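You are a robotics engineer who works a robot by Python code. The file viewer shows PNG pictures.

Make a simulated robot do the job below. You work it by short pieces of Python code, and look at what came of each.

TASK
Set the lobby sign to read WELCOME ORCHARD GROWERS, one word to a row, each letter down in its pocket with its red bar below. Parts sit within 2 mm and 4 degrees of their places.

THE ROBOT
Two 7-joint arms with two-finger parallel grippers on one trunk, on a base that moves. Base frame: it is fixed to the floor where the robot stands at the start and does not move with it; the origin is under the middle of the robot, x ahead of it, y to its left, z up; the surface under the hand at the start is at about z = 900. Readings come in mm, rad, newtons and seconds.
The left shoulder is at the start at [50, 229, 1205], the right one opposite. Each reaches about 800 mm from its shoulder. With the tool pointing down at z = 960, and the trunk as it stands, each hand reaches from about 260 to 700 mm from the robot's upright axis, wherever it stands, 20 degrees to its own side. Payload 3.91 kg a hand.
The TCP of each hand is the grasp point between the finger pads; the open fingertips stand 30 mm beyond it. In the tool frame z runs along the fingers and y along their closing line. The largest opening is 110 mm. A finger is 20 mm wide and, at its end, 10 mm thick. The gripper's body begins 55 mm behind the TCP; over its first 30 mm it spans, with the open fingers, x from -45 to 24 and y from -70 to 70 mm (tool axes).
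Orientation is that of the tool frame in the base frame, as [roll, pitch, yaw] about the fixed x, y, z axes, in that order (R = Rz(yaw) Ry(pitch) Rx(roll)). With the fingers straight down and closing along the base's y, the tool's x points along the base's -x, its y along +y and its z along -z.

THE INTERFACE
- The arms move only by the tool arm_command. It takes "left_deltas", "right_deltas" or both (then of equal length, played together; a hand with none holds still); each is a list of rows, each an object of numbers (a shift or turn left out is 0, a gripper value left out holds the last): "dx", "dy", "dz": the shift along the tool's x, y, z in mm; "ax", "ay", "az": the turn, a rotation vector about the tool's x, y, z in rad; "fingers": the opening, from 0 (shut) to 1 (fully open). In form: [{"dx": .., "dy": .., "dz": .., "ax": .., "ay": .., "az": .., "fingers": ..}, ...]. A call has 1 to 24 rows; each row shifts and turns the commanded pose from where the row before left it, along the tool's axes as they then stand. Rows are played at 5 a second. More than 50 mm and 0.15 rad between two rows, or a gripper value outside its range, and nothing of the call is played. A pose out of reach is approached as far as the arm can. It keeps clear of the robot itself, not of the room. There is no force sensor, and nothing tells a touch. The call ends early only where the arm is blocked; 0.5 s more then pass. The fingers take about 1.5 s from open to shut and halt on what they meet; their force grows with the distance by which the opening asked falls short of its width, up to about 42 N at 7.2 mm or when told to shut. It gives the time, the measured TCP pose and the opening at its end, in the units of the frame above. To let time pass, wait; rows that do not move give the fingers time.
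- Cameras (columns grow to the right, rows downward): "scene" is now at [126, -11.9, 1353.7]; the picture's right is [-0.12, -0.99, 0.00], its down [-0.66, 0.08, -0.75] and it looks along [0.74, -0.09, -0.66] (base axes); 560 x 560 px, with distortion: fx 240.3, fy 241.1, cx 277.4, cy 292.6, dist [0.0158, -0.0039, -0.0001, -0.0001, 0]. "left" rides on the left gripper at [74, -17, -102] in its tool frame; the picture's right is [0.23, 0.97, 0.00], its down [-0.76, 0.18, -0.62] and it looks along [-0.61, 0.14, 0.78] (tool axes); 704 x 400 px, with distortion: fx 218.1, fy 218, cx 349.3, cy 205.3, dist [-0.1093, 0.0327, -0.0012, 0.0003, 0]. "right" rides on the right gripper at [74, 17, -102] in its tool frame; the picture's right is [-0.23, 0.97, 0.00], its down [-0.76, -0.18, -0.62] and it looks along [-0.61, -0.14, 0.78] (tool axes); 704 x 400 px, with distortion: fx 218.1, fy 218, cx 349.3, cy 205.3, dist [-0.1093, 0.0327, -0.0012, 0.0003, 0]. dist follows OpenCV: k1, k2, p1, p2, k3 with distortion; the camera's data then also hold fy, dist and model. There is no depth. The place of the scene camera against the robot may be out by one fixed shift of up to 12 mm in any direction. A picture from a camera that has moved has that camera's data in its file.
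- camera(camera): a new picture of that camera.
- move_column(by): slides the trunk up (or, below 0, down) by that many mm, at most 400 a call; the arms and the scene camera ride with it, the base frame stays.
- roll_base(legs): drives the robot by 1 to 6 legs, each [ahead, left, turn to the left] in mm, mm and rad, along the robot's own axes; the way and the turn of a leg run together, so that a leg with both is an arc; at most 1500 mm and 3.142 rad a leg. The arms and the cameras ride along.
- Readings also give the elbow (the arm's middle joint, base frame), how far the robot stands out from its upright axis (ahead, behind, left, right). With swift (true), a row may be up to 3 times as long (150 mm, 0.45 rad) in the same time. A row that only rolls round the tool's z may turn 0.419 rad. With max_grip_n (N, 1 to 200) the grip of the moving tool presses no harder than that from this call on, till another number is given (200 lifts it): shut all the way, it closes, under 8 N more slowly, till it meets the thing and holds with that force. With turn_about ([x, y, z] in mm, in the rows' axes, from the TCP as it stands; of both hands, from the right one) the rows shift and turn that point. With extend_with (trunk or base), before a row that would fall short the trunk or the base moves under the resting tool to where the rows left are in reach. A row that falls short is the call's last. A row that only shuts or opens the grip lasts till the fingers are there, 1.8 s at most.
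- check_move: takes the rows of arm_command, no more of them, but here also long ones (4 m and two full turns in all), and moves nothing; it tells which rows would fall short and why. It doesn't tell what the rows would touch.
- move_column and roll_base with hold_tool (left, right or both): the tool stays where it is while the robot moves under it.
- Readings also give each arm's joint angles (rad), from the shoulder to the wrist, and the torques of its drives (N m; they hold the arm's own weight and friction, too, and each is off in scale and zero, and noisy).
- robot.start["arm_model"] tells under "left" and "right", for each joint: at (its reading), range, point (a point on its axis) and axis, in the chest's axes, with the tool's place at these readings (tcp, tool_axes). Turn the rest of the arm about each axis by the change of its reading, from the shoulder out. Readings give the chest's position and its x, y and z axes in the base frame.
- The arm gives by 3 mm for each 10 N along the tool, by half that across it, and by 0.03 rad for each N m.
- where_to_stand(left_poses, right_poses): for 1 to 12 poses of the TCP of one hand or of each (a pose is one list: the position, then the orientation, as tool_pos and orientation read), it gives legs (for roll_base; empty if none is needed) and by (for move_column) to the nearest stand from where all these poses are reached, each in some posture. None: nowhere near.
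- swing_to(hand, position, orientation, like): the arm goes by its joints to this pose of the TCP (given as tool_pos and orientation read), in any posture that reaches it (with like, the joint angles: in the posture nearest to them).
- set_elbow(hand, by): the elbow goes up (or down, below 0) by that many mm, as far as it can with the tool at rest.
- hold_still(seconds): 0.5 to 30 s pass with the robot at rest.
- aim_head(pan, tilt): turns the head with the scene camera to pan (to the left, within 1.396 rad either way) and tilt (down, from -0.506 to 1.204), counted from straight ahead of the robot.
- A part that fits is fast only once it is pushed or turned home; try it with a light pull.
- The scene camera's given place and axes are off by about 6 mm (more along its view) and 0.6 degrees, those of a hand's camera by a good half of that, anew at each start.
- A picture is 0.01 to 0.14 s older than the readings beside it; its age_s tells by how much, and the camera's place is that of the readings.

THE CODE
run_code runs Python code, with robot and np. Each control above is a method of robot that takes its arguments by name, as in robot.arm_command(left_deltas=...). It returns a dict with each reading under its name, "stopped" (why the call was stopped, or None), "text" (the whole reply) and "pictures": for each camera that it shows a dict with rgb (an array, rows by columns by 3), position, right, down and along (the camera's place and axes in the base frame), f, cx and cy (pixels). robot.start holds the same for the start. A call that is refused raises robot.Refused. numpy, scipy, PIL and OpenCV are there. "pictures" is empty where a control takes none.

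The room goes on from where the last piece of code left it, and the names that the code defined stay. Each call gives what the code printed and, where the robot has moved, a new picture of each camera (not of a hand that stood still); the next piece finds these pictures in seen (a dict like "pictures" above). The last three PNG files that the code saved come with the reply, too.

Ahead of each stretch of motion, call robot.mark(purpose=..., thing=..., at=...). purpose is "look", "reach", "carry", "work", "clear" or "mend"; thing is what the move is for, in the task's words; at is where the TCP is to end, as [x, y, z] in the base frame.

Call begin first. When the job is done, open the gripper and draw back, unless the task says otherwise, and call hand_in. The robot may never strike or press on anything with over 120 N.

Request:
begin()

```text
The code runs in /workdir/runs/start0.
time_s: 0.0
left_tool_pos: [464.1, 171.4, 1122.3]
left_orientation: [-3.139, -0.001, -3.141]
left_width: 110.3
left_joint angles: [1.758, 0.702, -1.48, 1.707, -1.396, 1.759, -2.112]
left_joint torques: [17.04, -1.18, 4.89, -1.48, 0.0, 0.03, 0.1]
left_elbow: [295.2, 411.7, 1253.2]
right_tool_pos: [397.7, -122.7, 1193.6]
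right_orientation: [-3.141, 0.002, 3.14]
right_width: 109.8
right_joint angles: [2.002, 0.63, -1.518, 1.826, -1.148, 1.77, -1.892]
right_joint torques: [11.47, 0.29, 5.11, -2.74, 0.0, -0.01, -0.1]
right_elbow: [290.3, -392.5, 1313.6]
trunk travel left (down, up): [-425.0, 78.0]
robot x, y, heading: [2.2, -0.9, 0.001]
stands out: [510.0, 295.0, 478.0, 454.0]
chest position: [0.5, -0.7, 1204.9]
chest axes: [[1.0, 0.0, 0.0], [0.0, 1.0, 0.0], [0.0, 0.0, 1.0]]
head pan, tilt: [-0.122, 0.723]
at 0 s; pictures: scene, right, left
```

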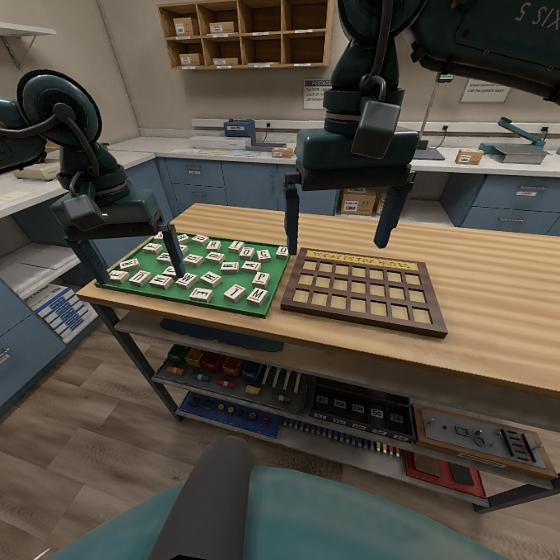

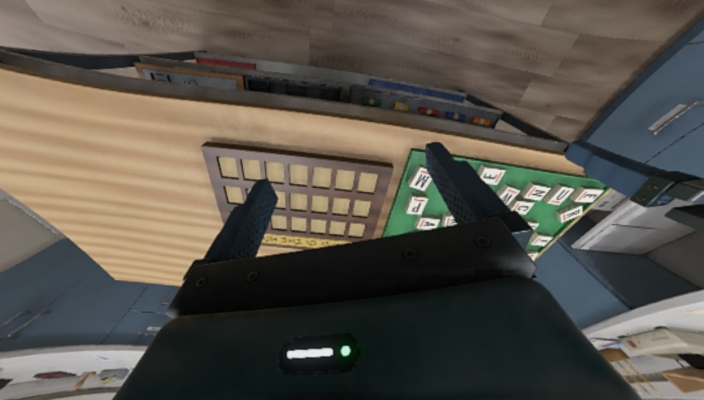

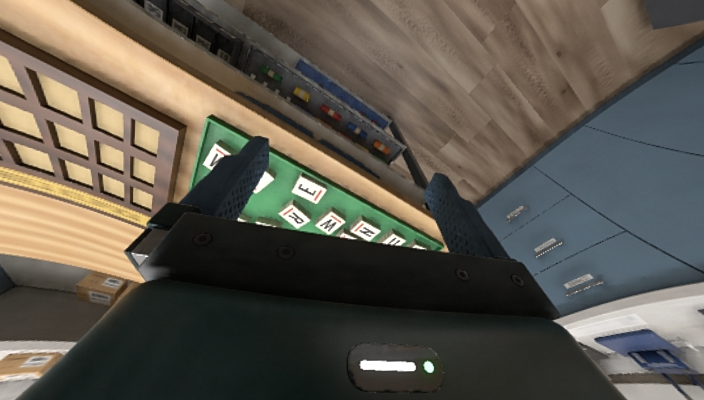

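```python
import numpy as np, cv2, json
from PIL import Image
S=robot.start
print(S.keys())
for k,v in S['pictures'].items():
    print(k,{a:(b if a!='rgb' else b.shape) for a,b in v.items()})
print(S['text'])
print(S['arm_model'])
def save(name,img,box=None,s=1):
    if box is not None:
        x0,y0,x1,y1=box; img=img[y0:y1,x0:x1]
    if s!=1: img=cv2.resize(img,None,fx=s,fy=s,interpolation=cv2.INTER_CUBIC)
    Image.fromarray(img).save(name)
save('a.png',S['pictures']['scene']['rgb'],(70,200,300,340),5)
save('b.png',S['pictures']['scene']['rgb'],(260,220,470,360),5)
```

```text
dict_keys(['stopped', 'text', 'time_s', 'left_tool_pos', 'left_orientation', 'left_width', 'left_joint angles', 'left_joint torques', 'left_elbow', 'right_tool_pos', 'right_orientation', 'right_width', 'right_joint angles', 'right_joint torques', 'right_elbow', 'trunk travel left (down, up)', 'robot x, y, heading', 'stands out', 'chest position', 'chest axes', 'head pan, tilt', 'pictures', 'arm_model'])
scene {'position': array([ 126. ,  -11.9, 1353.7]), 'right': array([-0.1221, -0.9925,  0.    ]), 'down': array([-0.6565,  0.0807, -0.75  ]), 'along': array([ 0.7444, -0.0915, -0.6614]), 'f': 240.3, 'cx': 277.4, 'cy': 292.6, 'fy': 241.1, 'dist': array([ 0.0158, -0.0039, -0.0001, -0.0001,  0.    ]), 'model': 'radial', 'age_s': 0.047, 'rgb': (560, 560, 3)}
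right {'position': array([ 324.7, -107.3, 1294.4]), 'right': array([0.2307, 0.973 , 0.0024]), 'down': array([ 0.7609, -0.1818,  0.623 ]), 'along': array([ 0.6066, -0.1418, -0.7822]), 'f': 218.1, 'cx': 349.3, 'cy': 205.3, 'fy': 218.0, 'dist': array([-0.1093,  0.0327, -0.0012,  0.0003,  0.    ]), 'model': 'radial', 'age_s': 0.041, 'rgb': (400, 704, 3)}
left {'position': array([ 389.8,  154.5, 1223.1]), 'right': array([-0.2291,  0.9734, -0.0011]), 'down': array([0.7625, 0.1801, 0.6215]), 'along': array([ 0.605 ,  0.1416, -0.7835]), 'f': 218.1, 'cx': 349.3, 'cy': 205.3, 'fy': 218.0, 'dist': array([-0.1093,  0.0327, -0.0012,  0.0003,  0.    ]), 'model': 'radial', 'age_s': 0.043, 'rgb': (400, 704, 3)}
time_s: 0.0
left_tool_pos: [464.1, 171.4, 1122.3]
left_orientation: [-3.139, -0.001, -3.141]
left_width: 110.3
left_joint angles: [1.758, 0.702, -1.48, 1.707, -1.396, 1.759, -2.112]
left_joint torques: [17.04, -1.18, 4.89, -1.48, 0.0, 0.03, 0.1]
left_elbow: [295.2, 411.7, 1253.2]
right_tool_pos: [397.7, -122.7, 1193.6]
right_orientation: [-3.141, 0.002, 3.14]
right_width: 109.8
right_joint angles: [2.002, 0.63, -1.518, 1.826, -1.148, 1.77, -1.892]
right_joint torques: [11.47, 0.29, 5.11, -2.74, 0.0, -0.01, -0.1]
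right_elbow: [290.3, -392.5, 1313.6]
trunk travel left (down, up): [-425.0, 78.0]
robot x, y, heading: [2.2, -0.9, 0.001]
stands out: [510.0, 295.0, 478.0, 454.0]
chest position: [0.5, -0.7, 1204.9]
chest axes: [[1.0, 0.0, 0.0], [0.0, 1.0, 0.0], [0.0, 0.0, 1.0]]
head pan, tilt: [-0.122, 0.723]
{'left': {'at': [1.75755, 0.70127, -1.47934, 1.70693, -1.39696, 1.75912, -2.1122], 'range': [[-1.15192, 2.96706], [-0.40143, 2.56563], [-2.56563, 2.56563], [0.03491, 2.51327], [-2.86234, 2.86234], [-2.00713, 2.00713], [-3.00197, 3.00197]], 'point': [[50.0, 164.6, 0.0], [50.0, 229.0, 0.0], [119.8, 289.0, 13.2], [295.0, 413.8, 48.1], [360.2, 343.8, 69.6], [463.6, 172.1, 107.9], [463.6, 172.1, 52.9]], 'axis': [[0.0, -1.0, 0.0], [-0.1856, 0.0, 0.9826], [-0.7507, -0.6452, -0.1418], [0.2428, -0.0698, -0.9676], [-0.5068, 0.8413, -0.1878], [0.8567, 0.5159, -0.0009], [0.0005, 0.001, 1.0]], 'slides': [False, False, False, False, False, False, False], 'tcp': [463.5, 171.9, -82.1], 'tool_axes': [[-1.0, -0.0006, 0.0005], [-0.0006, 1.0, -0.001], [-0.0005, -0.001, -1.0]]}, 'right': {'at': [2.00207, 0.62937, -1.51791, 1.82474, -1.1493, 1.77029, -1.89141], 'range': [[-1.15192, 2.96706], [-0.40143, 2.56563], [-2.56563, 2.56563], [0.03491, 2.51327], [-2.86234, 2.86234], [-2.00713, 2.00713], [-3.00197, 3.00197]], 'point': [[50.0, -164.6, 0.0], [50.0, -229.0, 0.0], [118.3, -283.7, 31.4], [287.9, -395.4, 110.6], [334.5, -313.5, 137.8], [398.0, -123.9, 178.5], [398.0, -123.9, 123.5]], 'axis': [[0.0, -1.0, 0.0], [0.4181, 0.0, -0.9084], [0.7343, -0.5887, 0.3379], [-0.4457, -0.0427, 0.8942], [0.311, 0.9292, 0.1994], [-0.9483, 0.3174, 0.0], [0.0004, 0.0012, -1.0]], 'slides': [False, False, False, False, False, False, False], 'tcp': [398.1, -123.7, -11.5], 'tool_axes': [[-1.0, 0.0023, -0.0004], [0.0023, 1.0,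 0.0012], [0.0004, 0.0012, -1.0]]}}
at 0 s; pictures: a.png, b.png
```

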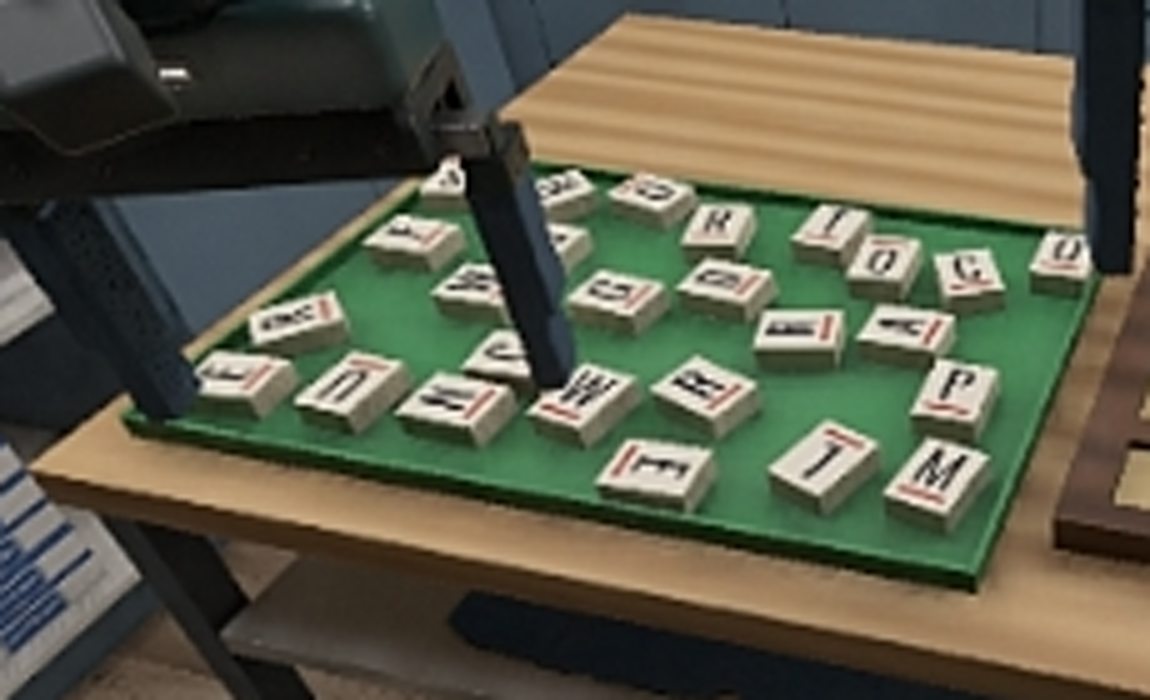

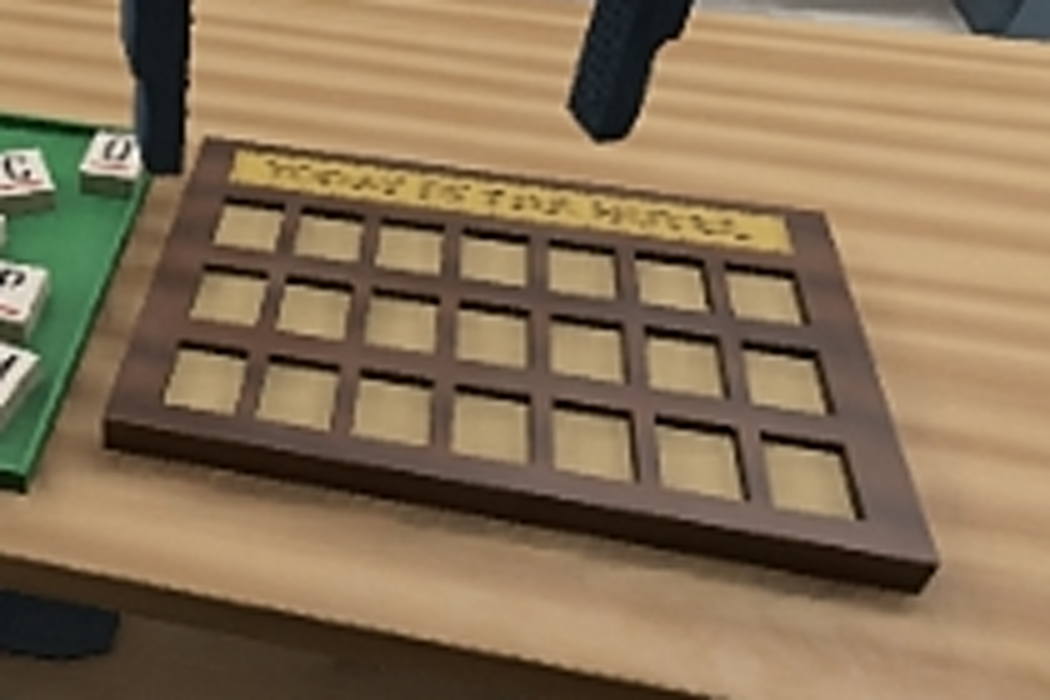

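```python
from scipy.spatial.transform import Rotation as Rot
def camRK(c):
    R=np.array([c['right'],c['down'],c['along']],float)
    U,_,Vt=np.linalg.svd(R); R=U@Vt
    K=np.array([[c['f'],0,c['cx']],[0,c.get('fy',c['f']),c['cy']],[0,0,1]])
    return R,np.array(c['position'],float),K,np.array(c['dist'],float)
def proj(c,P):
    R,p,K,d=camRK(c)
    P=np.asarray(P,float); sh=P.shape[:-1]
    Q=(P.reshape(-1,3)-p)@R.T
    z=np.maximum(Q[:,2],1e-3)
    x=Q[:,0]/z;y=Q[:,1]/z;r2=x*x+y*y
    k=1+d[0]*r2+d[1]*r2**2+d[4]*r2**3
    xd=x*k+2*d[2]*x*y+d[3]*(r2+2*x*x); yd=y*k+d[2]*(r2+2*y*y)+2*d[3]*x*y
    uv=np.stack([K[0,0]*xd+K[0,2],K[1,1]*yd+K[1,2]],-1)
    uv[(Q[:,2]<1)|(r2>6)]=-1e4
    return uv.reshape(sh+(2,))
def rays(c,uv):
    R,p,K,d=camRK(c)
    uv=np.asarray(uv,float).reshape(-1,1,2)
    n=cv2.undistortPointsIter(uv,K,d,None,None,(cv2.TERM_CRITERIA_COUNT|cv2.TERM_CRITERIA_EPS,100,1e-9)).reshape(-1,2)
    v=np.c_[n,np.ones(len(n))]@R
    return p,v/np.linalg.norm(v,axis=1,keepdims=True)
def back(c,uv,z):
    p,v=rays(c,uv); t=(z-p[2])/v[:,2]
    return p+v*t[:,None]
def ortho(c,z,xr,yr,s=2.0):
    # up = +x, right = -y
    xs=xr[1]-(np.arange(int((xr[1]-xr[0])*s))+.5)/s; ys=yr[1]-(np.arange(int((yr[1]-yr[0])*s))+.5)/s
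    X,Y=np.meshgrid(xs,ys,indexing='ij')
    uv=proj(c,np.stack([X,Y,np.full_like(X,z)],-1)).astype(np.float32)
    return cv2.remap(c['rgb'],uv[...,0],uv[...,1],cv2.INTER_CUBIC)
def grid(im,xr,yr,s,step=50):
    im=im.copy()
    for x in range(int(np.ceil(xr[0]/step))*step,int(xr[1])+1,step):
        r=int((xr[1]-x)*s); cv2.line(im,(0,r),(12,r),(255,255,0),1); cv2.putText(im,str(x),(14,r+4),0,0.45,(255,255,0),1)
    for y in range(int(np.ceil(yr[0]/step))*step,int(yr[1])+1,step):
        cc=int((yr[1]-y)*s); cv2.line(im,(cc,0),(cc,12),(255,255,0),1); cv2.putText(im,str(y),(cc-14,26),0,0.45,(255,255,0),1)
    return im
P0=S['pictures']
xr=(400,850);yr=(-450,500)
for n,k in zip('abc',['scene','right','left']):
    save(n+'.png',grid(ortho(P0[k],915,xr,yr,1.6),xr,yr,1.6))
```

```text
at 0 s; pictures: a.png, b.png, c.png
```

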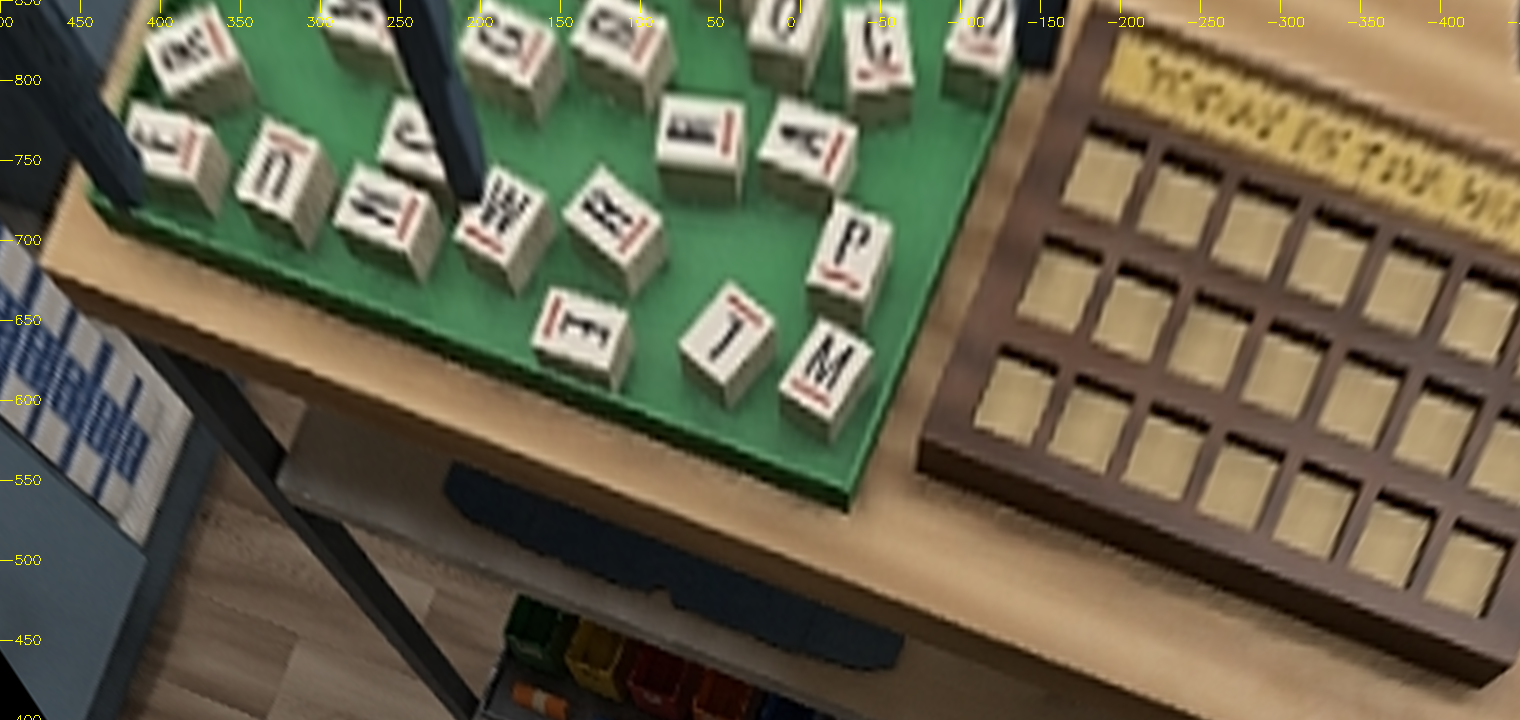

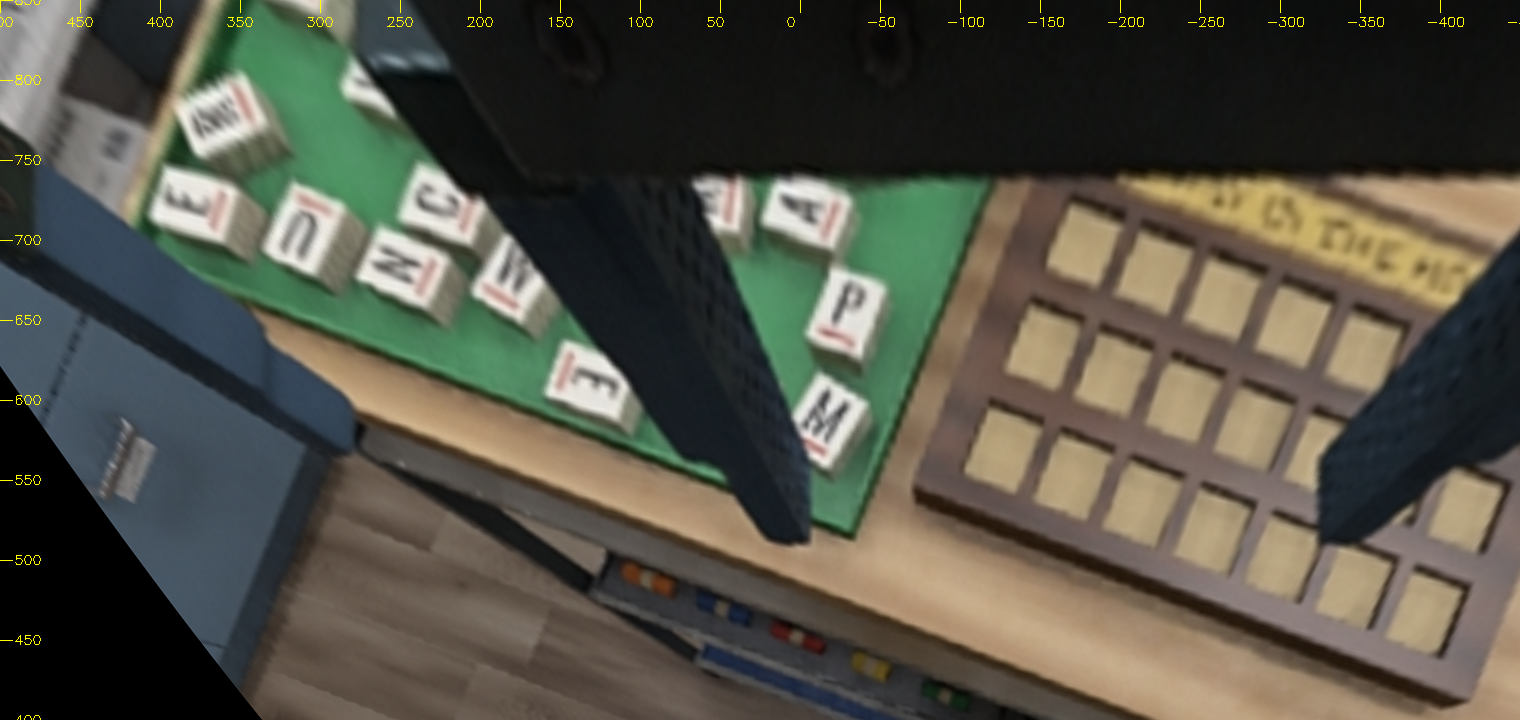

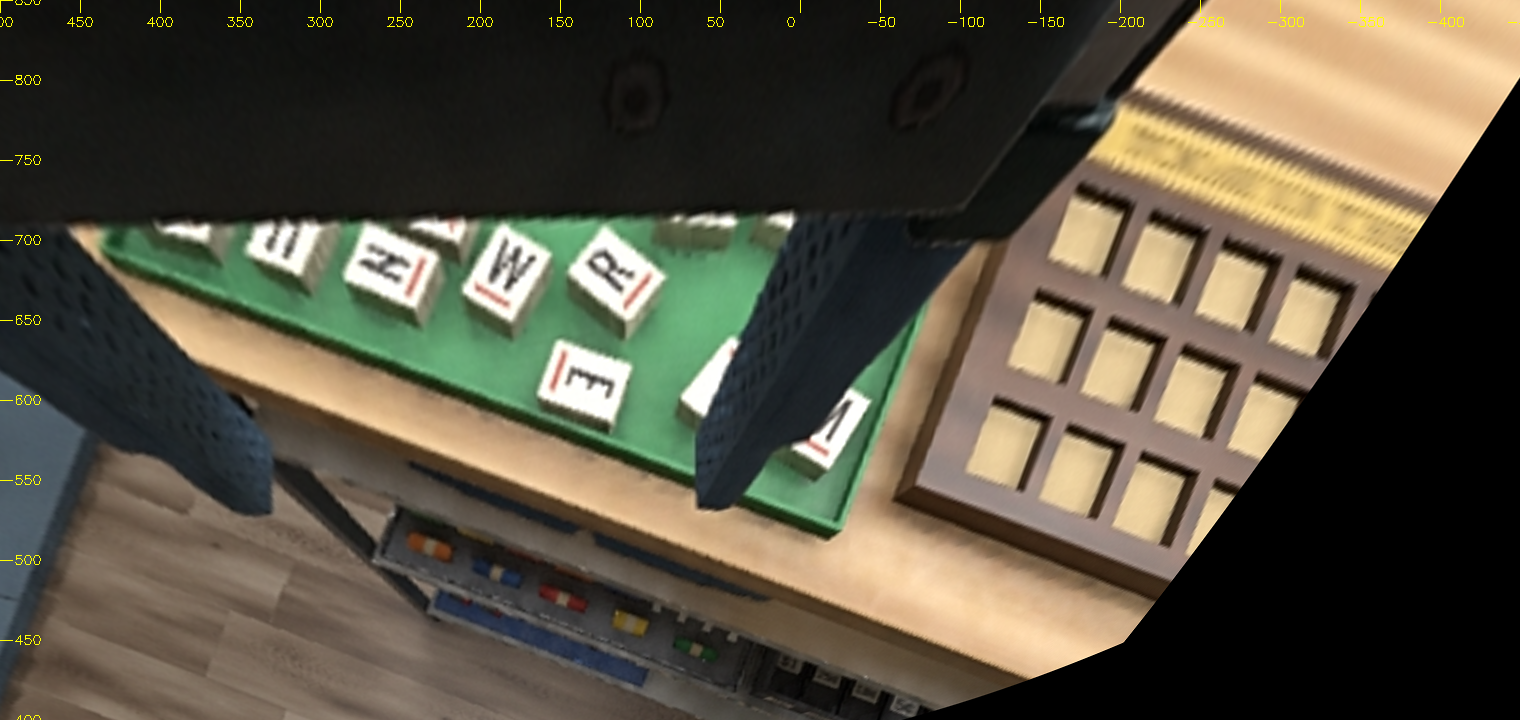

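```python
TH=np.radians(-21.0)
def Rz(a): return np.array([[np.cos(a),-np.sin(a),0],[np.sin(a),np.cos(a),0],[0,0,1]])
def T2W(p): return np.asarray(p,float)@Rz(TH).T
def W2T(p): return np.asarray(p,float)@Rz(TH)
def orthoT(c,z,xr,yr,s=2.0,interp=cv2.INTER_CUBIC):
    xs=xr[1]-(np.arange(int((xr[1]-xr[0])*s))+.5)/s; ys=yr[1]-(np.arange(int((yr[1]-yr[0])*s))+.5)/s
    X,Y=np.meshgrid(xs,ys,indexing='ij')
    uv=proj(c,T2W(np.stack([X,Y,np.full_like(X,z)],-1))).astype(np.float32)
    return cv2.remap(c['rgb'],uv[...,0],uv[...,1],interp)
xr=(400,950);yr=(-320,720)
for n,k in zip('abc',['scene','right','left']):
    save(n+'.png',grid(orthoT(P0[k],918,xr,yr,1.5),xr,yr,1.5))
def pose(u,v,z,yaw=0): 
    return list(T2W([u,v,z]))+[np.pi,0,np.pi+TH+yaw]
for L,Rr in [([pose(780,600,945),pose(520,600,945),pose(780,200,945),pose(700,80,945)],None),([pose(780,600,945),pose(700,-200,945)],None),([pose(900,200,945)],None),([pose(1000,200,945)],None)]:
    try:
        r=robot.where_to_stand(left_poses=L); print(r['text'])
    except Exception as e: print(e)
```

```text
legs: [[225.0, 225.0, 0.0], [0.0, 0.0, -1.571]]
by: 0.0
legs: None
by: None
legs: [[150.0, 0.0, 0.0], [0.0, 0.0, -1.571]]
by: 0.0
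legs: [[1200.0, -900.0, 0.0], [0.0, 0.0, 0.262]]
by: 0.0
at 0 s; pictures: scene, a.png, b.png, c.png
```

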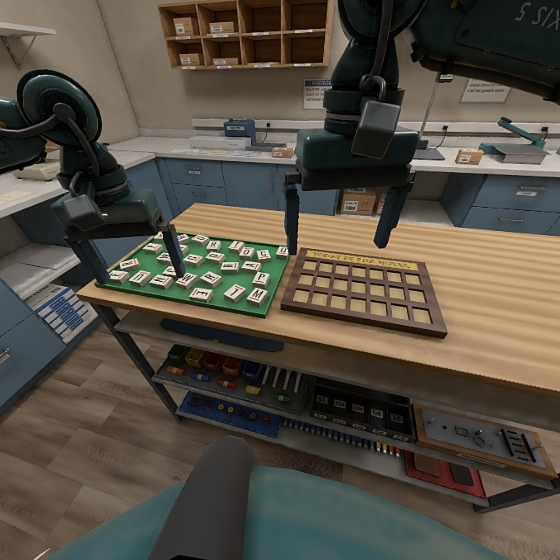

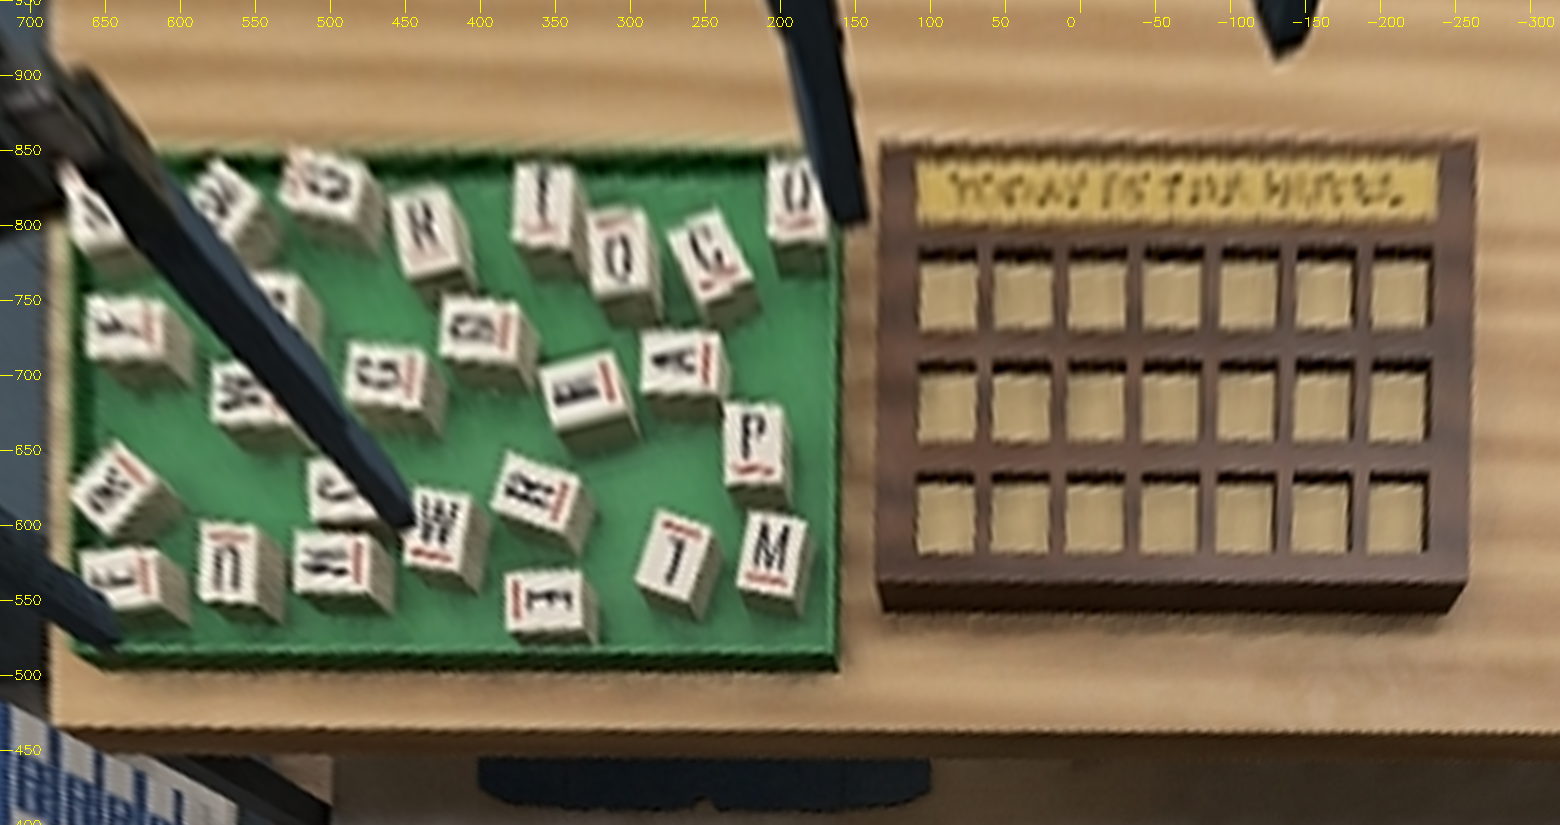

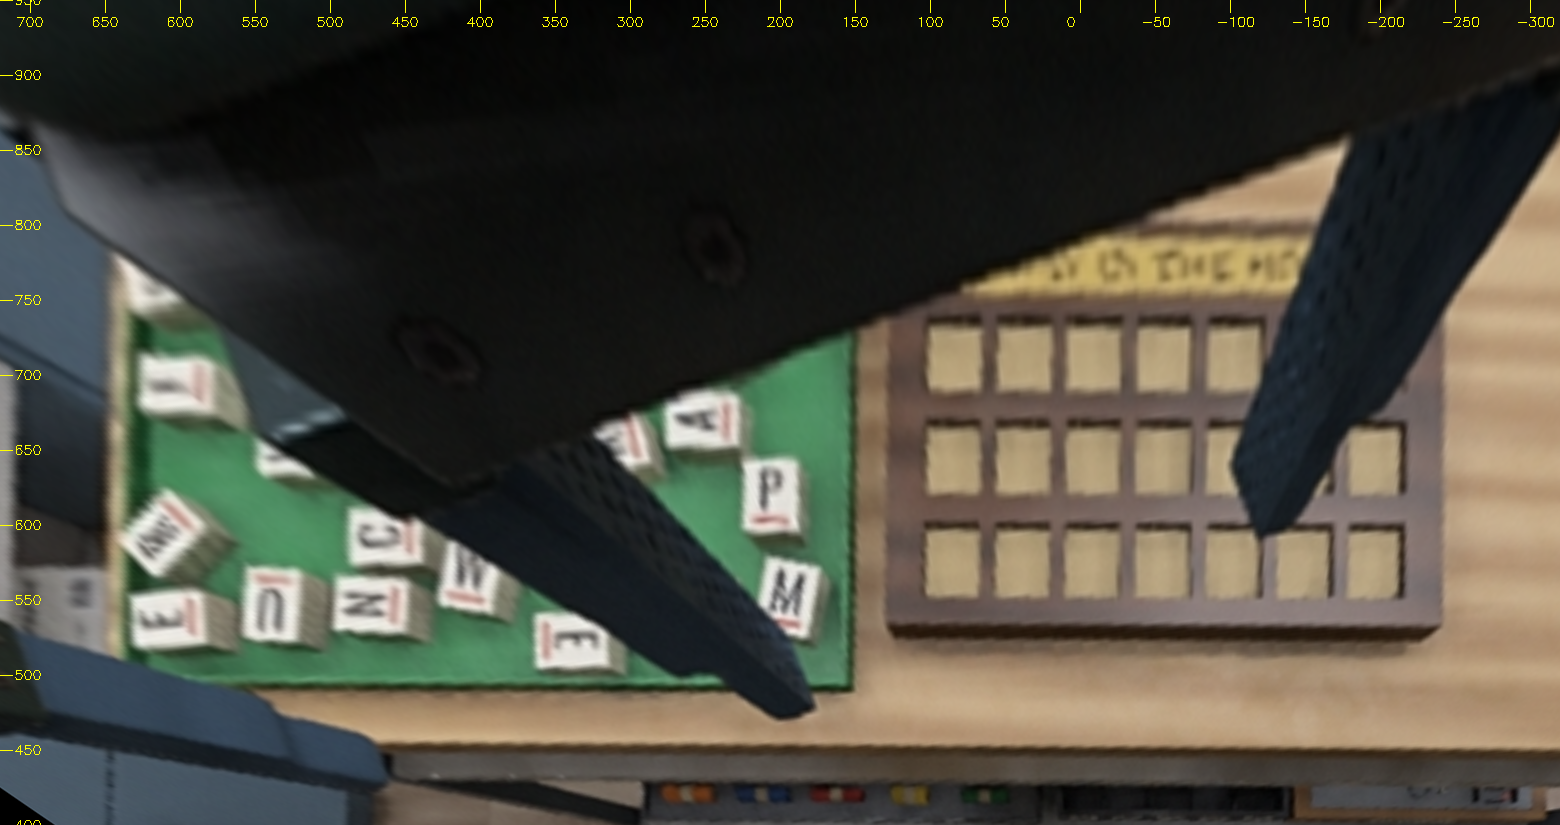

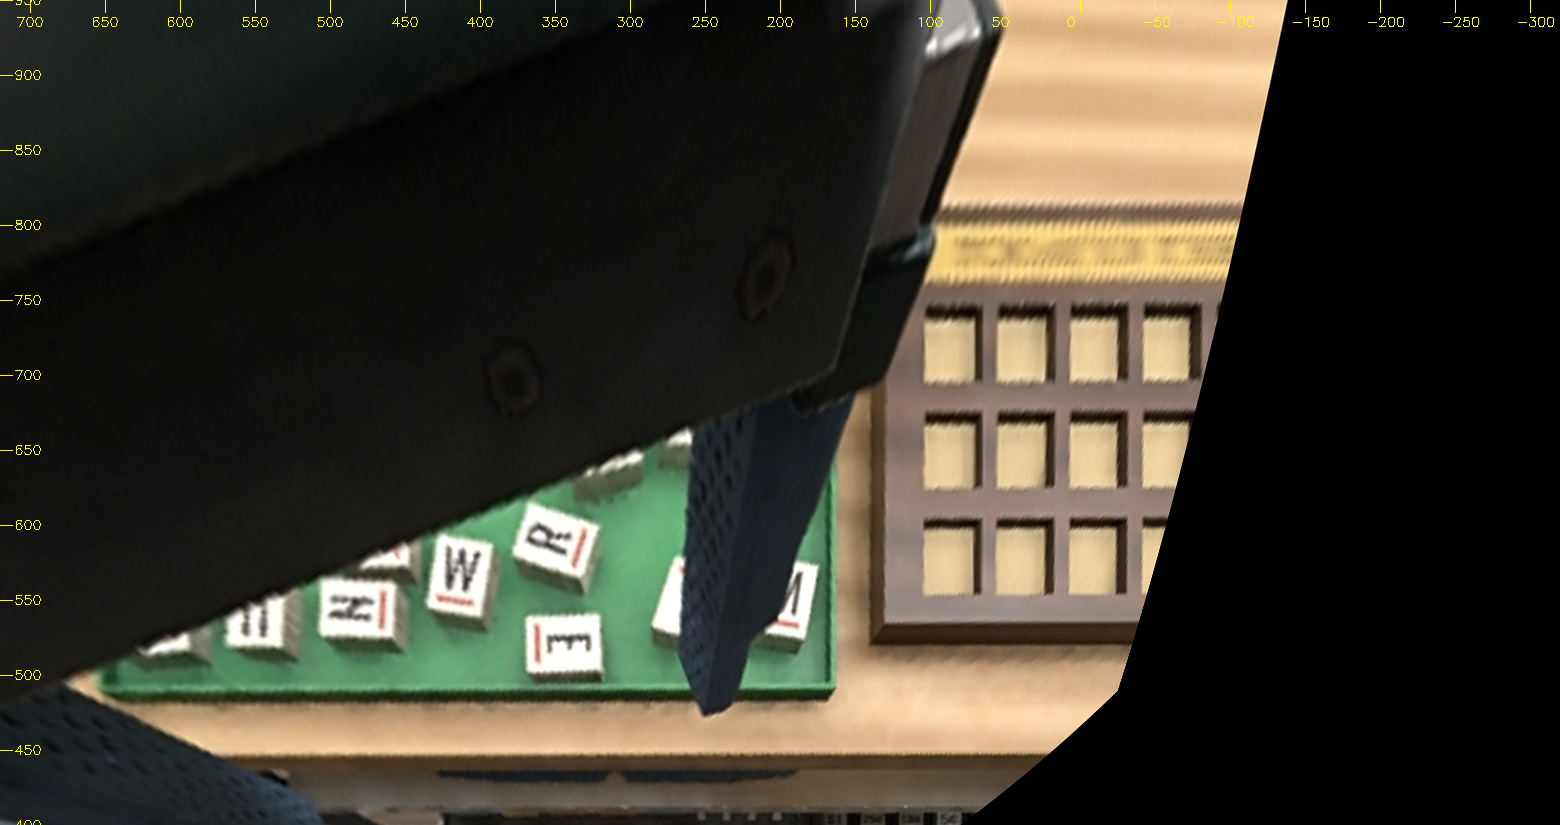

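```python
import time
AM=S['arm_model']
def rotv(a,t):
    a=np.asarray(a,float);a=a/np.linalg.norm(a);K=np.array([[0,-a[2],a[1]],[a[2],0,-a[0]],[-a[1],a[0],0]])
    return np.eye(3)+np.sin(t)*K+(1-np.cos(t))*K@K
def fk(q,hand='left'):
    m=AM[hand];R=np.eye(3);t=np.zeros(3);pts=[];axs=[]
    for i in range(7):
        p=R@np.array(m['point'][i])+t;a=R@np.array(m['axis'][i]);pts.append(p);axs.append(a)
        Ri=rotv(a,q[i]-m['at'][i]);R=Ri@R;t=Ri@(t-p)+p
    return R@np.array(m['tcp'])+t,R@np.array(m['tool_axes']).T,np.array(pts),np.array(axs)
for q4 in [0.035,0.3,0.5,0.7,1.0,1.5,2,2.3,2.5]:
    q=np.array(AM['left']['at']);q[3]=q4;_,_,pts,_=fk(q);print(q4,np.linalg.norm(pts[5]-pts[1]).round(1))
t0=time.time()
for v in [0,100,200,300]:
  for u in [700,740,780,820]:
    r=robot.where_to_stand(left_poses=[pose(u,v+150,960)],right_poses=[pose(u,v-150,960)])
    L=r['legs']
    if L: print('both',u,v,W2T([L[0][0],L[0][1],0]).round(),np.degrees(sum(l[2] for l in L)-TH).round(),r['by'])
    else: print(u,v,L,r['by'])
    if time.time()-t0>60:break
print(time.time()-t0)
```

```text
0.035 610.6
0.3 609.1
0.5 601.0
0.7 586.8
1.0 554.5
1.5 473.7
2 363.3
2.3 285.8
2.5 230.5
both 700 0 [140.  54.   0.] 6.0 0.0
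both 740 0 [ 151. -183.    0.] 6.0 0.0
780 0 None None
820 0 None None
both 700 100 [140.  54.   0.] 6.0 0.0
both 740 100 [140.  54.   0.] 6.0 0.0
780 100 None None
820 100 None None
both 700 200 [140.  54.   0.] 6.0 0.0
both 740 200 [140.  54.   0.] 6.0 0.0
780 200 None None
820 200 None None
both 700 300 [129. 291.   0.] 6.0 0.0
740 300 None None
780 300 None None
820 300 None None
6.112123727798462
at 0 s; pictures: scene
```

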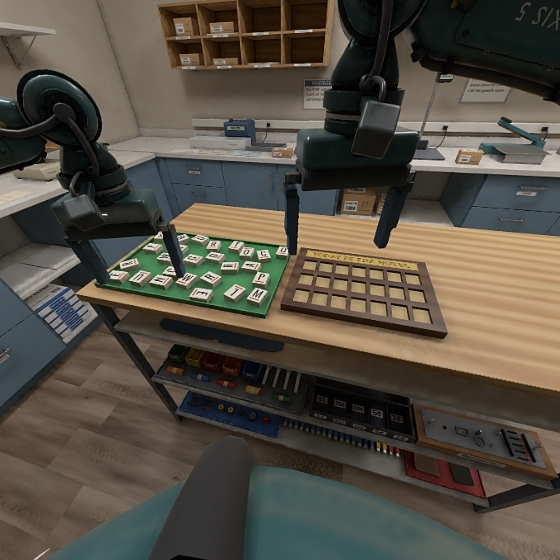

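```python
t0=time.time();res=set()
rng=np.random.default_rng(0)
for k in range(120):
    v=rng.uniform(-300,500);u=rng.uniform(800,960);u2=rng.uniform(450,740);dv=rng.uniform(150,500)
    r=robot.where_to_stand(left_poses=[pose(u,v,960)],right_poses=[pose(u2,v-dv,960)])
    L=r['legs']
    if L:
        w=W2T([L[0][0]+2,L[0][1]-1,0]).round();res.add((float(np.degrees(sum(l[2] for l in L)-TH).round()),w[0],w[1]))
    if time.time()-t0>45:break
for a in sorted(res):print([float(x) for x in a])
print(k)
```

```text
[-69.0, 142.0, 54.0]
[-39.0, 132.0, 290.0]
[-39.0, 142.0, 54.0]
[-39.0, 148.0, 457.0]
[-39.0, 153.0, -183.0]
[-9.0, 142.0, 54.0]
[-9.0, 153.0, -183.0]
119
at 0 s; pictures: scene
```

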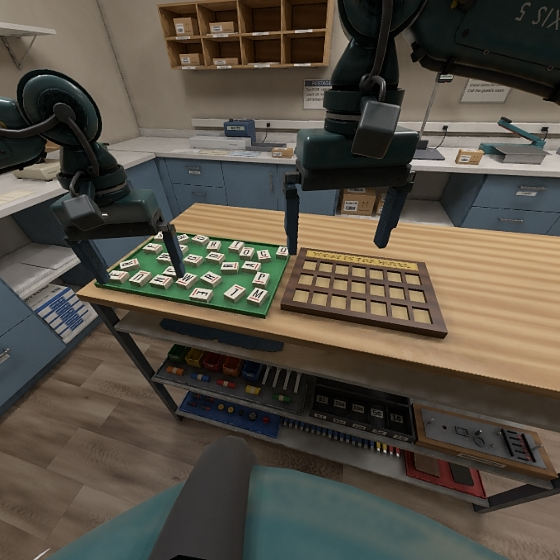

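```python
LOG=[]   # all pictures with the readings
ST=[S]
def keep(r,tag=''):
    ST[0]=r
    return r
def snap(cam,tag=''):
    r=robot.camera(camera=cam); c=dict(r['pictures'][cam]); c['cam']=cam;c['tag']=tag
    st=r if 'left_tool_pos' in r else ST[0]
    for k in ['left_tool_pos','left_orientation','right_tool_pos','right_orientation','left_width','left_joint angles','robot x, y, heading','chest position']: c[k]=st[k]
    LOG.append(c); return c
for k in ['scene','left','right']:
    c=dict(P0[k]);c['cam']=k;c['tag']='start'
    for kk in ['left_tool_pos','left_orientation','right_tool_pos','right_orientation','left_width','left_joint angles','robot x, y, heading','chest position']: c[kk]=S[kk]
    LOG.append(c)
def arcleg(goalT,hT):
    x,y,h=ST[0]['robot x, y, heading'];g=T2W([goalT[0],goalT[1],0]);th=TH+hT-h
    d=(Rz(-h)@(g-np.array([x,y,0])))[:2]
    M=np.array([[np.sin(th),-(1-np.cos(th))],[1-np.cos(th),np.sin(th)]])/th if abs(th)>1e-6 else np.eye(2)
    a=np.linalg.solve(M,d);return [float(a[0]),float(a[1]),float(th)]
leg=arcleg((135,0),np.radians(-27));print(leg)
robot.mark(purpose='reach',thing='letter tiles in the tray',at=[float(x) for x in T2W([626,-58,1122])])
r=keep(robot.roll_base(legs=[leg]));print(r['text'])
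robot.mark(purpose='look',thing='letter tiles and lobby sign',at=[float(x) for x in r['left_tool_pos']])
r=keep(robot.aim_head(pan=0.7,tilt=0.8));print(r['text'])
print(W2T(r['robot x, y, heading'][:2]+[0]))
cs=snap('scene','A');cl=snap('left','A');cr=snap('right','A')
xr=(400,950);yr=(-320,720)
save('a.png',grid(orthoT(cs,922,xr,yr,1.5),xr,yr,1.5))
save('b.png',grid(orthoT(cl,918,xr,yr,1.5),xr,yr,1.5))
```

```text
[136.40607711892423, 7.133786290969336, -0.8387580409572782]
time_s: 2.4
left_tool_pos: [562.0, -281.4, 1123.6]
left_orientation: [3.14, -0.002, 2.299]
left_width: 110.3
left_joint angles: [1.758, 0.7, -1.48, 1.705, -1.396, 1.761, -2.112]
left_joint torques: [17.14, -0.81, 4.98, -1.2, -0.06, -0.03, 0.12]
left_elbow: [631.1, 6.8, 1252.9]
right_tool_pos: [297.6, -427.8, 1193.9]
right_orientation: [3.138, 0.001, 2.297]
right_width: 109.8
right_joint angles: [2.002, 0.63, -1.518, 1.826, -1.148, 1.77, -1.892]
right_joint torques: [11.88, 0.17, 5.03, -2.75, 0.01, -0.01, -0.1]
right_elbow: [19.7, -526.2, 1316.1]
trunk travel left (down, up): [-425.0, 78.0]
robot x, y, heading: [123.5, -48.1, -0.849]
stands out: [511.0, 295.0, 477.0, 455.0]
chest position: [125.6, -50.3, 1206.0]
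chest axes: [[0.6656, -0.7463, -0.0002], [0.7463, 0.6656, 0.0006], [-0.0003, -0.0006, 1.0]]
head pan, tilt: [-0.122, 0.723]
time_s: 4.0
left_tool_pos: [562.2, -280.7, 1122.6]
left_orientation: [-3.141, 0.0, 2.299]
left_width: 110.3
left_joint angles: [1.758, 0.702, -1.48, 1.707, -1.396, 1.759, -2.112]
left_joint torques: [17.1, -1.19, 4.94, -1.52, -0.02, -0.01, 0.1]
left_elbow: [628.3, 7.3, 1251.7]
right_tool_pos: [295.8, -426.9, 1194.4]
right_orientation: [3.14, 0.001, 2.297]
right_width: 109.8
right_joint angles: [2.002, 0.63, -1.518, 1.826, -1.148, 1.77, -1.892]
right_joint torques: [11.39, 0.18, 5.1, -2.79, -0.03, -0.03, -0.09]
right_elbow: [19.7, -526.2, 1316.1]
trunk travel left (down, up): [-425.0, 78.0]
robot x, y, heading: [123.4, -48.1, -0.847]
stands out: [510.0, 295.0, 478.0, 454.0]
chest position: [124.1, -48.6, 1204.2]
chest axes: [[0.6661, -0.7459, 0.0], [0.7459, 0.6661, 0.0], [0.0, 0.0, 1.0]]
head pan, tilt: [0.7, 0.799]
[132.441323    -0.68261354   0.        ]
at 4 s; pictures: scene, right, left, a.png, b.png
```

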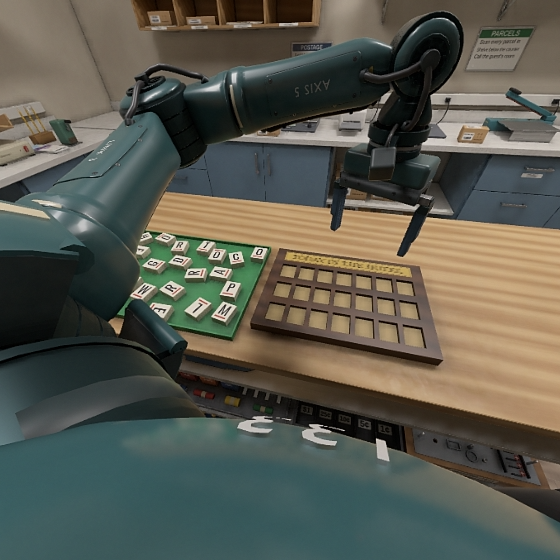

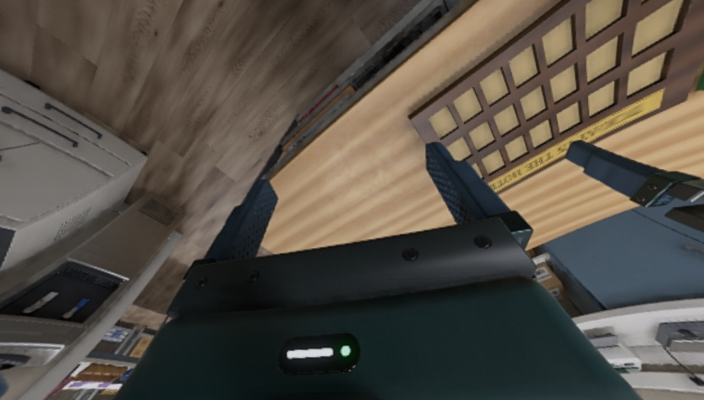

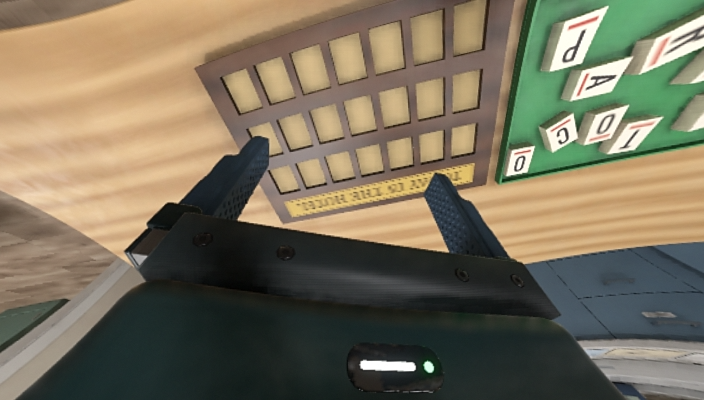

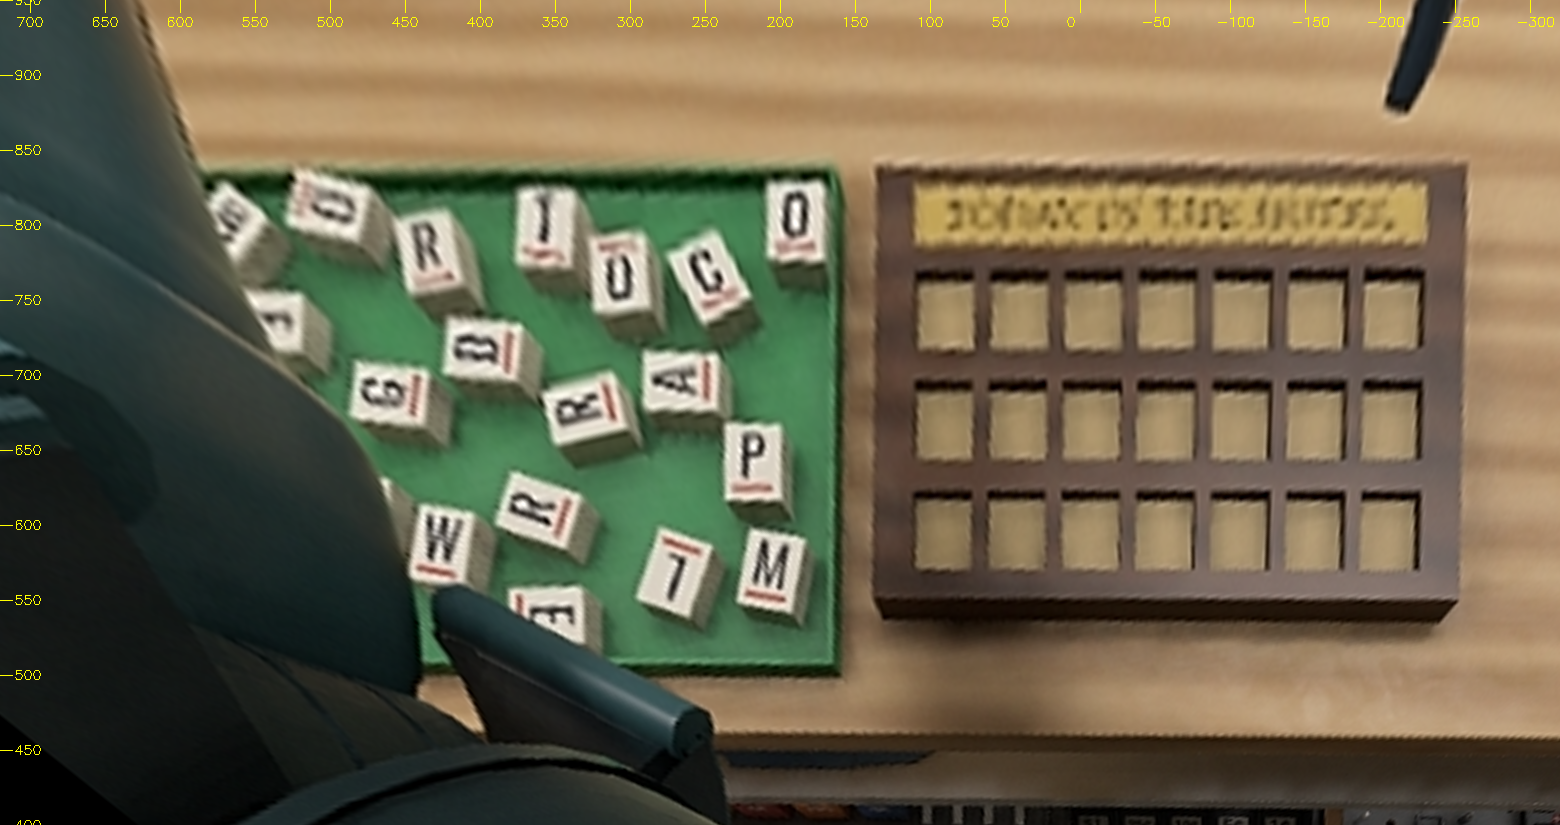

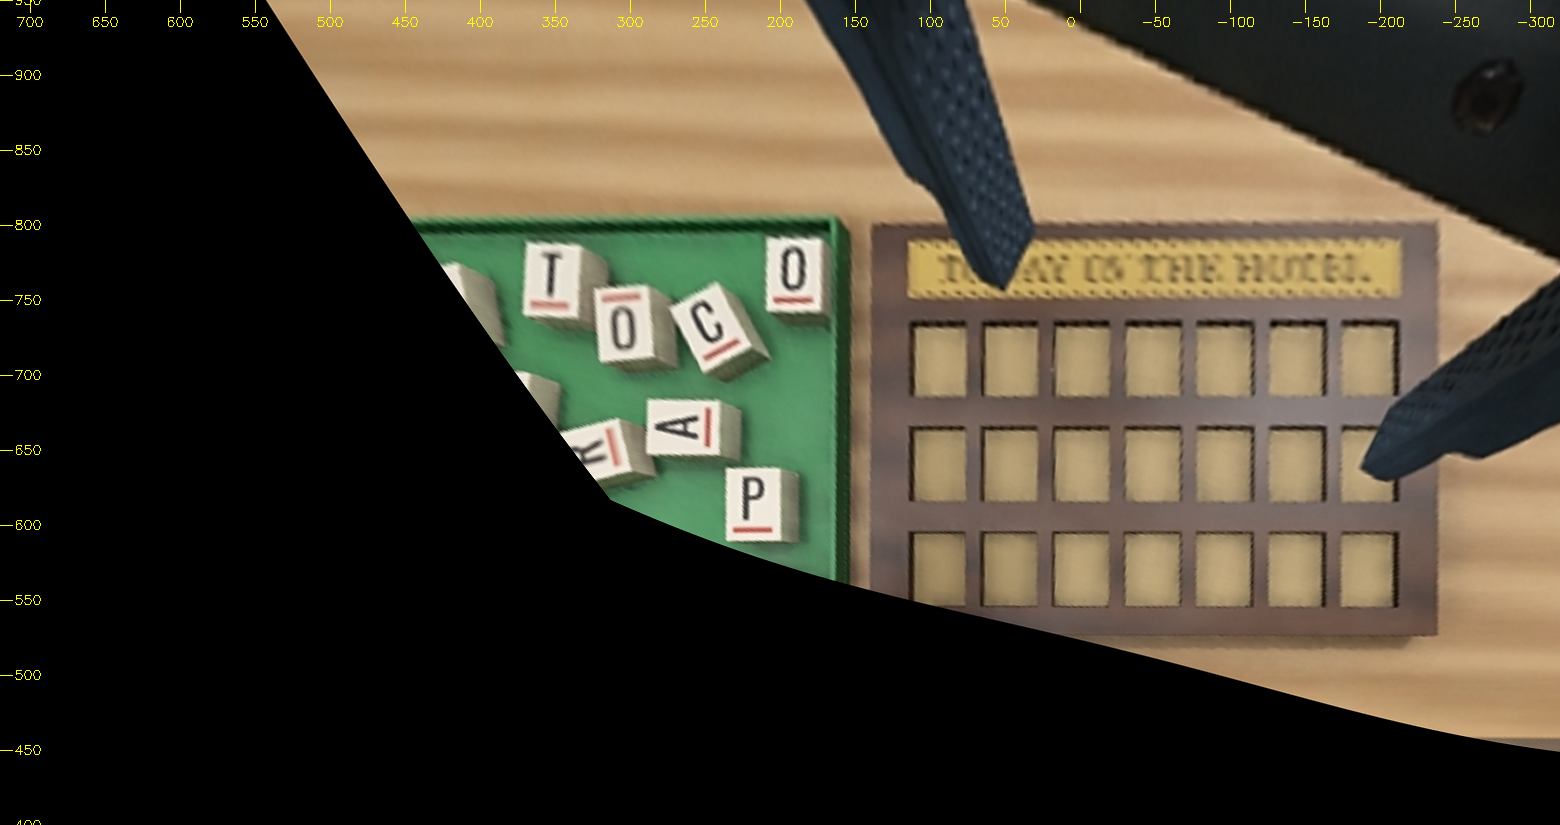

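```python
def poseRT(c,hand='left'):
    return Rot.from_euler('xyz',c[hand+'_orientation']).as_matrix(),np.array(c[hand+'_tool_pos'],float)
for c in LOG:
    if c['cam']=='left':
        R,p=poseRT(c);Rc,pc,_,_=camRK(c)
        print(R.T@(pc-p));print((Rc@R).round(4))
def overlay(img,box,s,polys,col=(255,0,255)):
    x0,y0,x1,y1=box;im=cv2.resize(img[y0:y1,x0:x1],None,fx=s,fy=s,interpolation=cv2.INTER_CUBIC)
    for P in polys:
        q=((np.asarray(P)-[x0,y0]+.5)*s-.5)
        cv2.polylines(im,[np.round(q*16).astype(np.int32)],False,col,1,cv2.LINE_AA,4)
    return im
R,p=poseRT(cl)
polys=[]
for sg in (-1,1):
    w=55.1
    for pts in ([[10,w,-40],[10,w,30],[-10,w,30],[-10,w,-40]],[[10,w,30],[10,w+10,30],[10,w+10,10]]):
        pts=np.array(pts,float)*[1,sg,1];pts=np.concatenate([np.linspace(a,b,10) for a,b in zip(pts[:-1],pts[1:])])
        polys.append(proj(cl,pts@R.T+p))
g=lambda im:(255*(im/255.)**0.6).astype(np.uint8)
save('a.png',np.hstack([overlay(g(cl['rgb']),(180,120,290,230),7,polys),overlay(g(cl['rgb']),(405,155,515,265),7,polys)]))
save('b.png',np.hstack([overlay(g(P0['left']['rgb']),(180,120,290,230),7,[]),overlay(g(P0['left']['rgb']),(405,155,515,265),7,[])]))
save('c.png',cl['rgb'],(400,0,704,200),5)
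```

```text
[  74.41076562  -17.11705262 -100.68159945]
[[ 0.2285  0.9735 -0.0013]
 [-0.762   0.1781 -0.6226]
 [-0.6059  0.1432  0.7825]]
[  74.04471913  -16.83613259 -101.69003986]
[[ 0.23    0.9732  0.0012]
 [-0.7605  0.1805 -0.6237]
 [-0.6072  0.1426  0.7816]]
at 4 s; pictures: a.png, b.png, c.png
```

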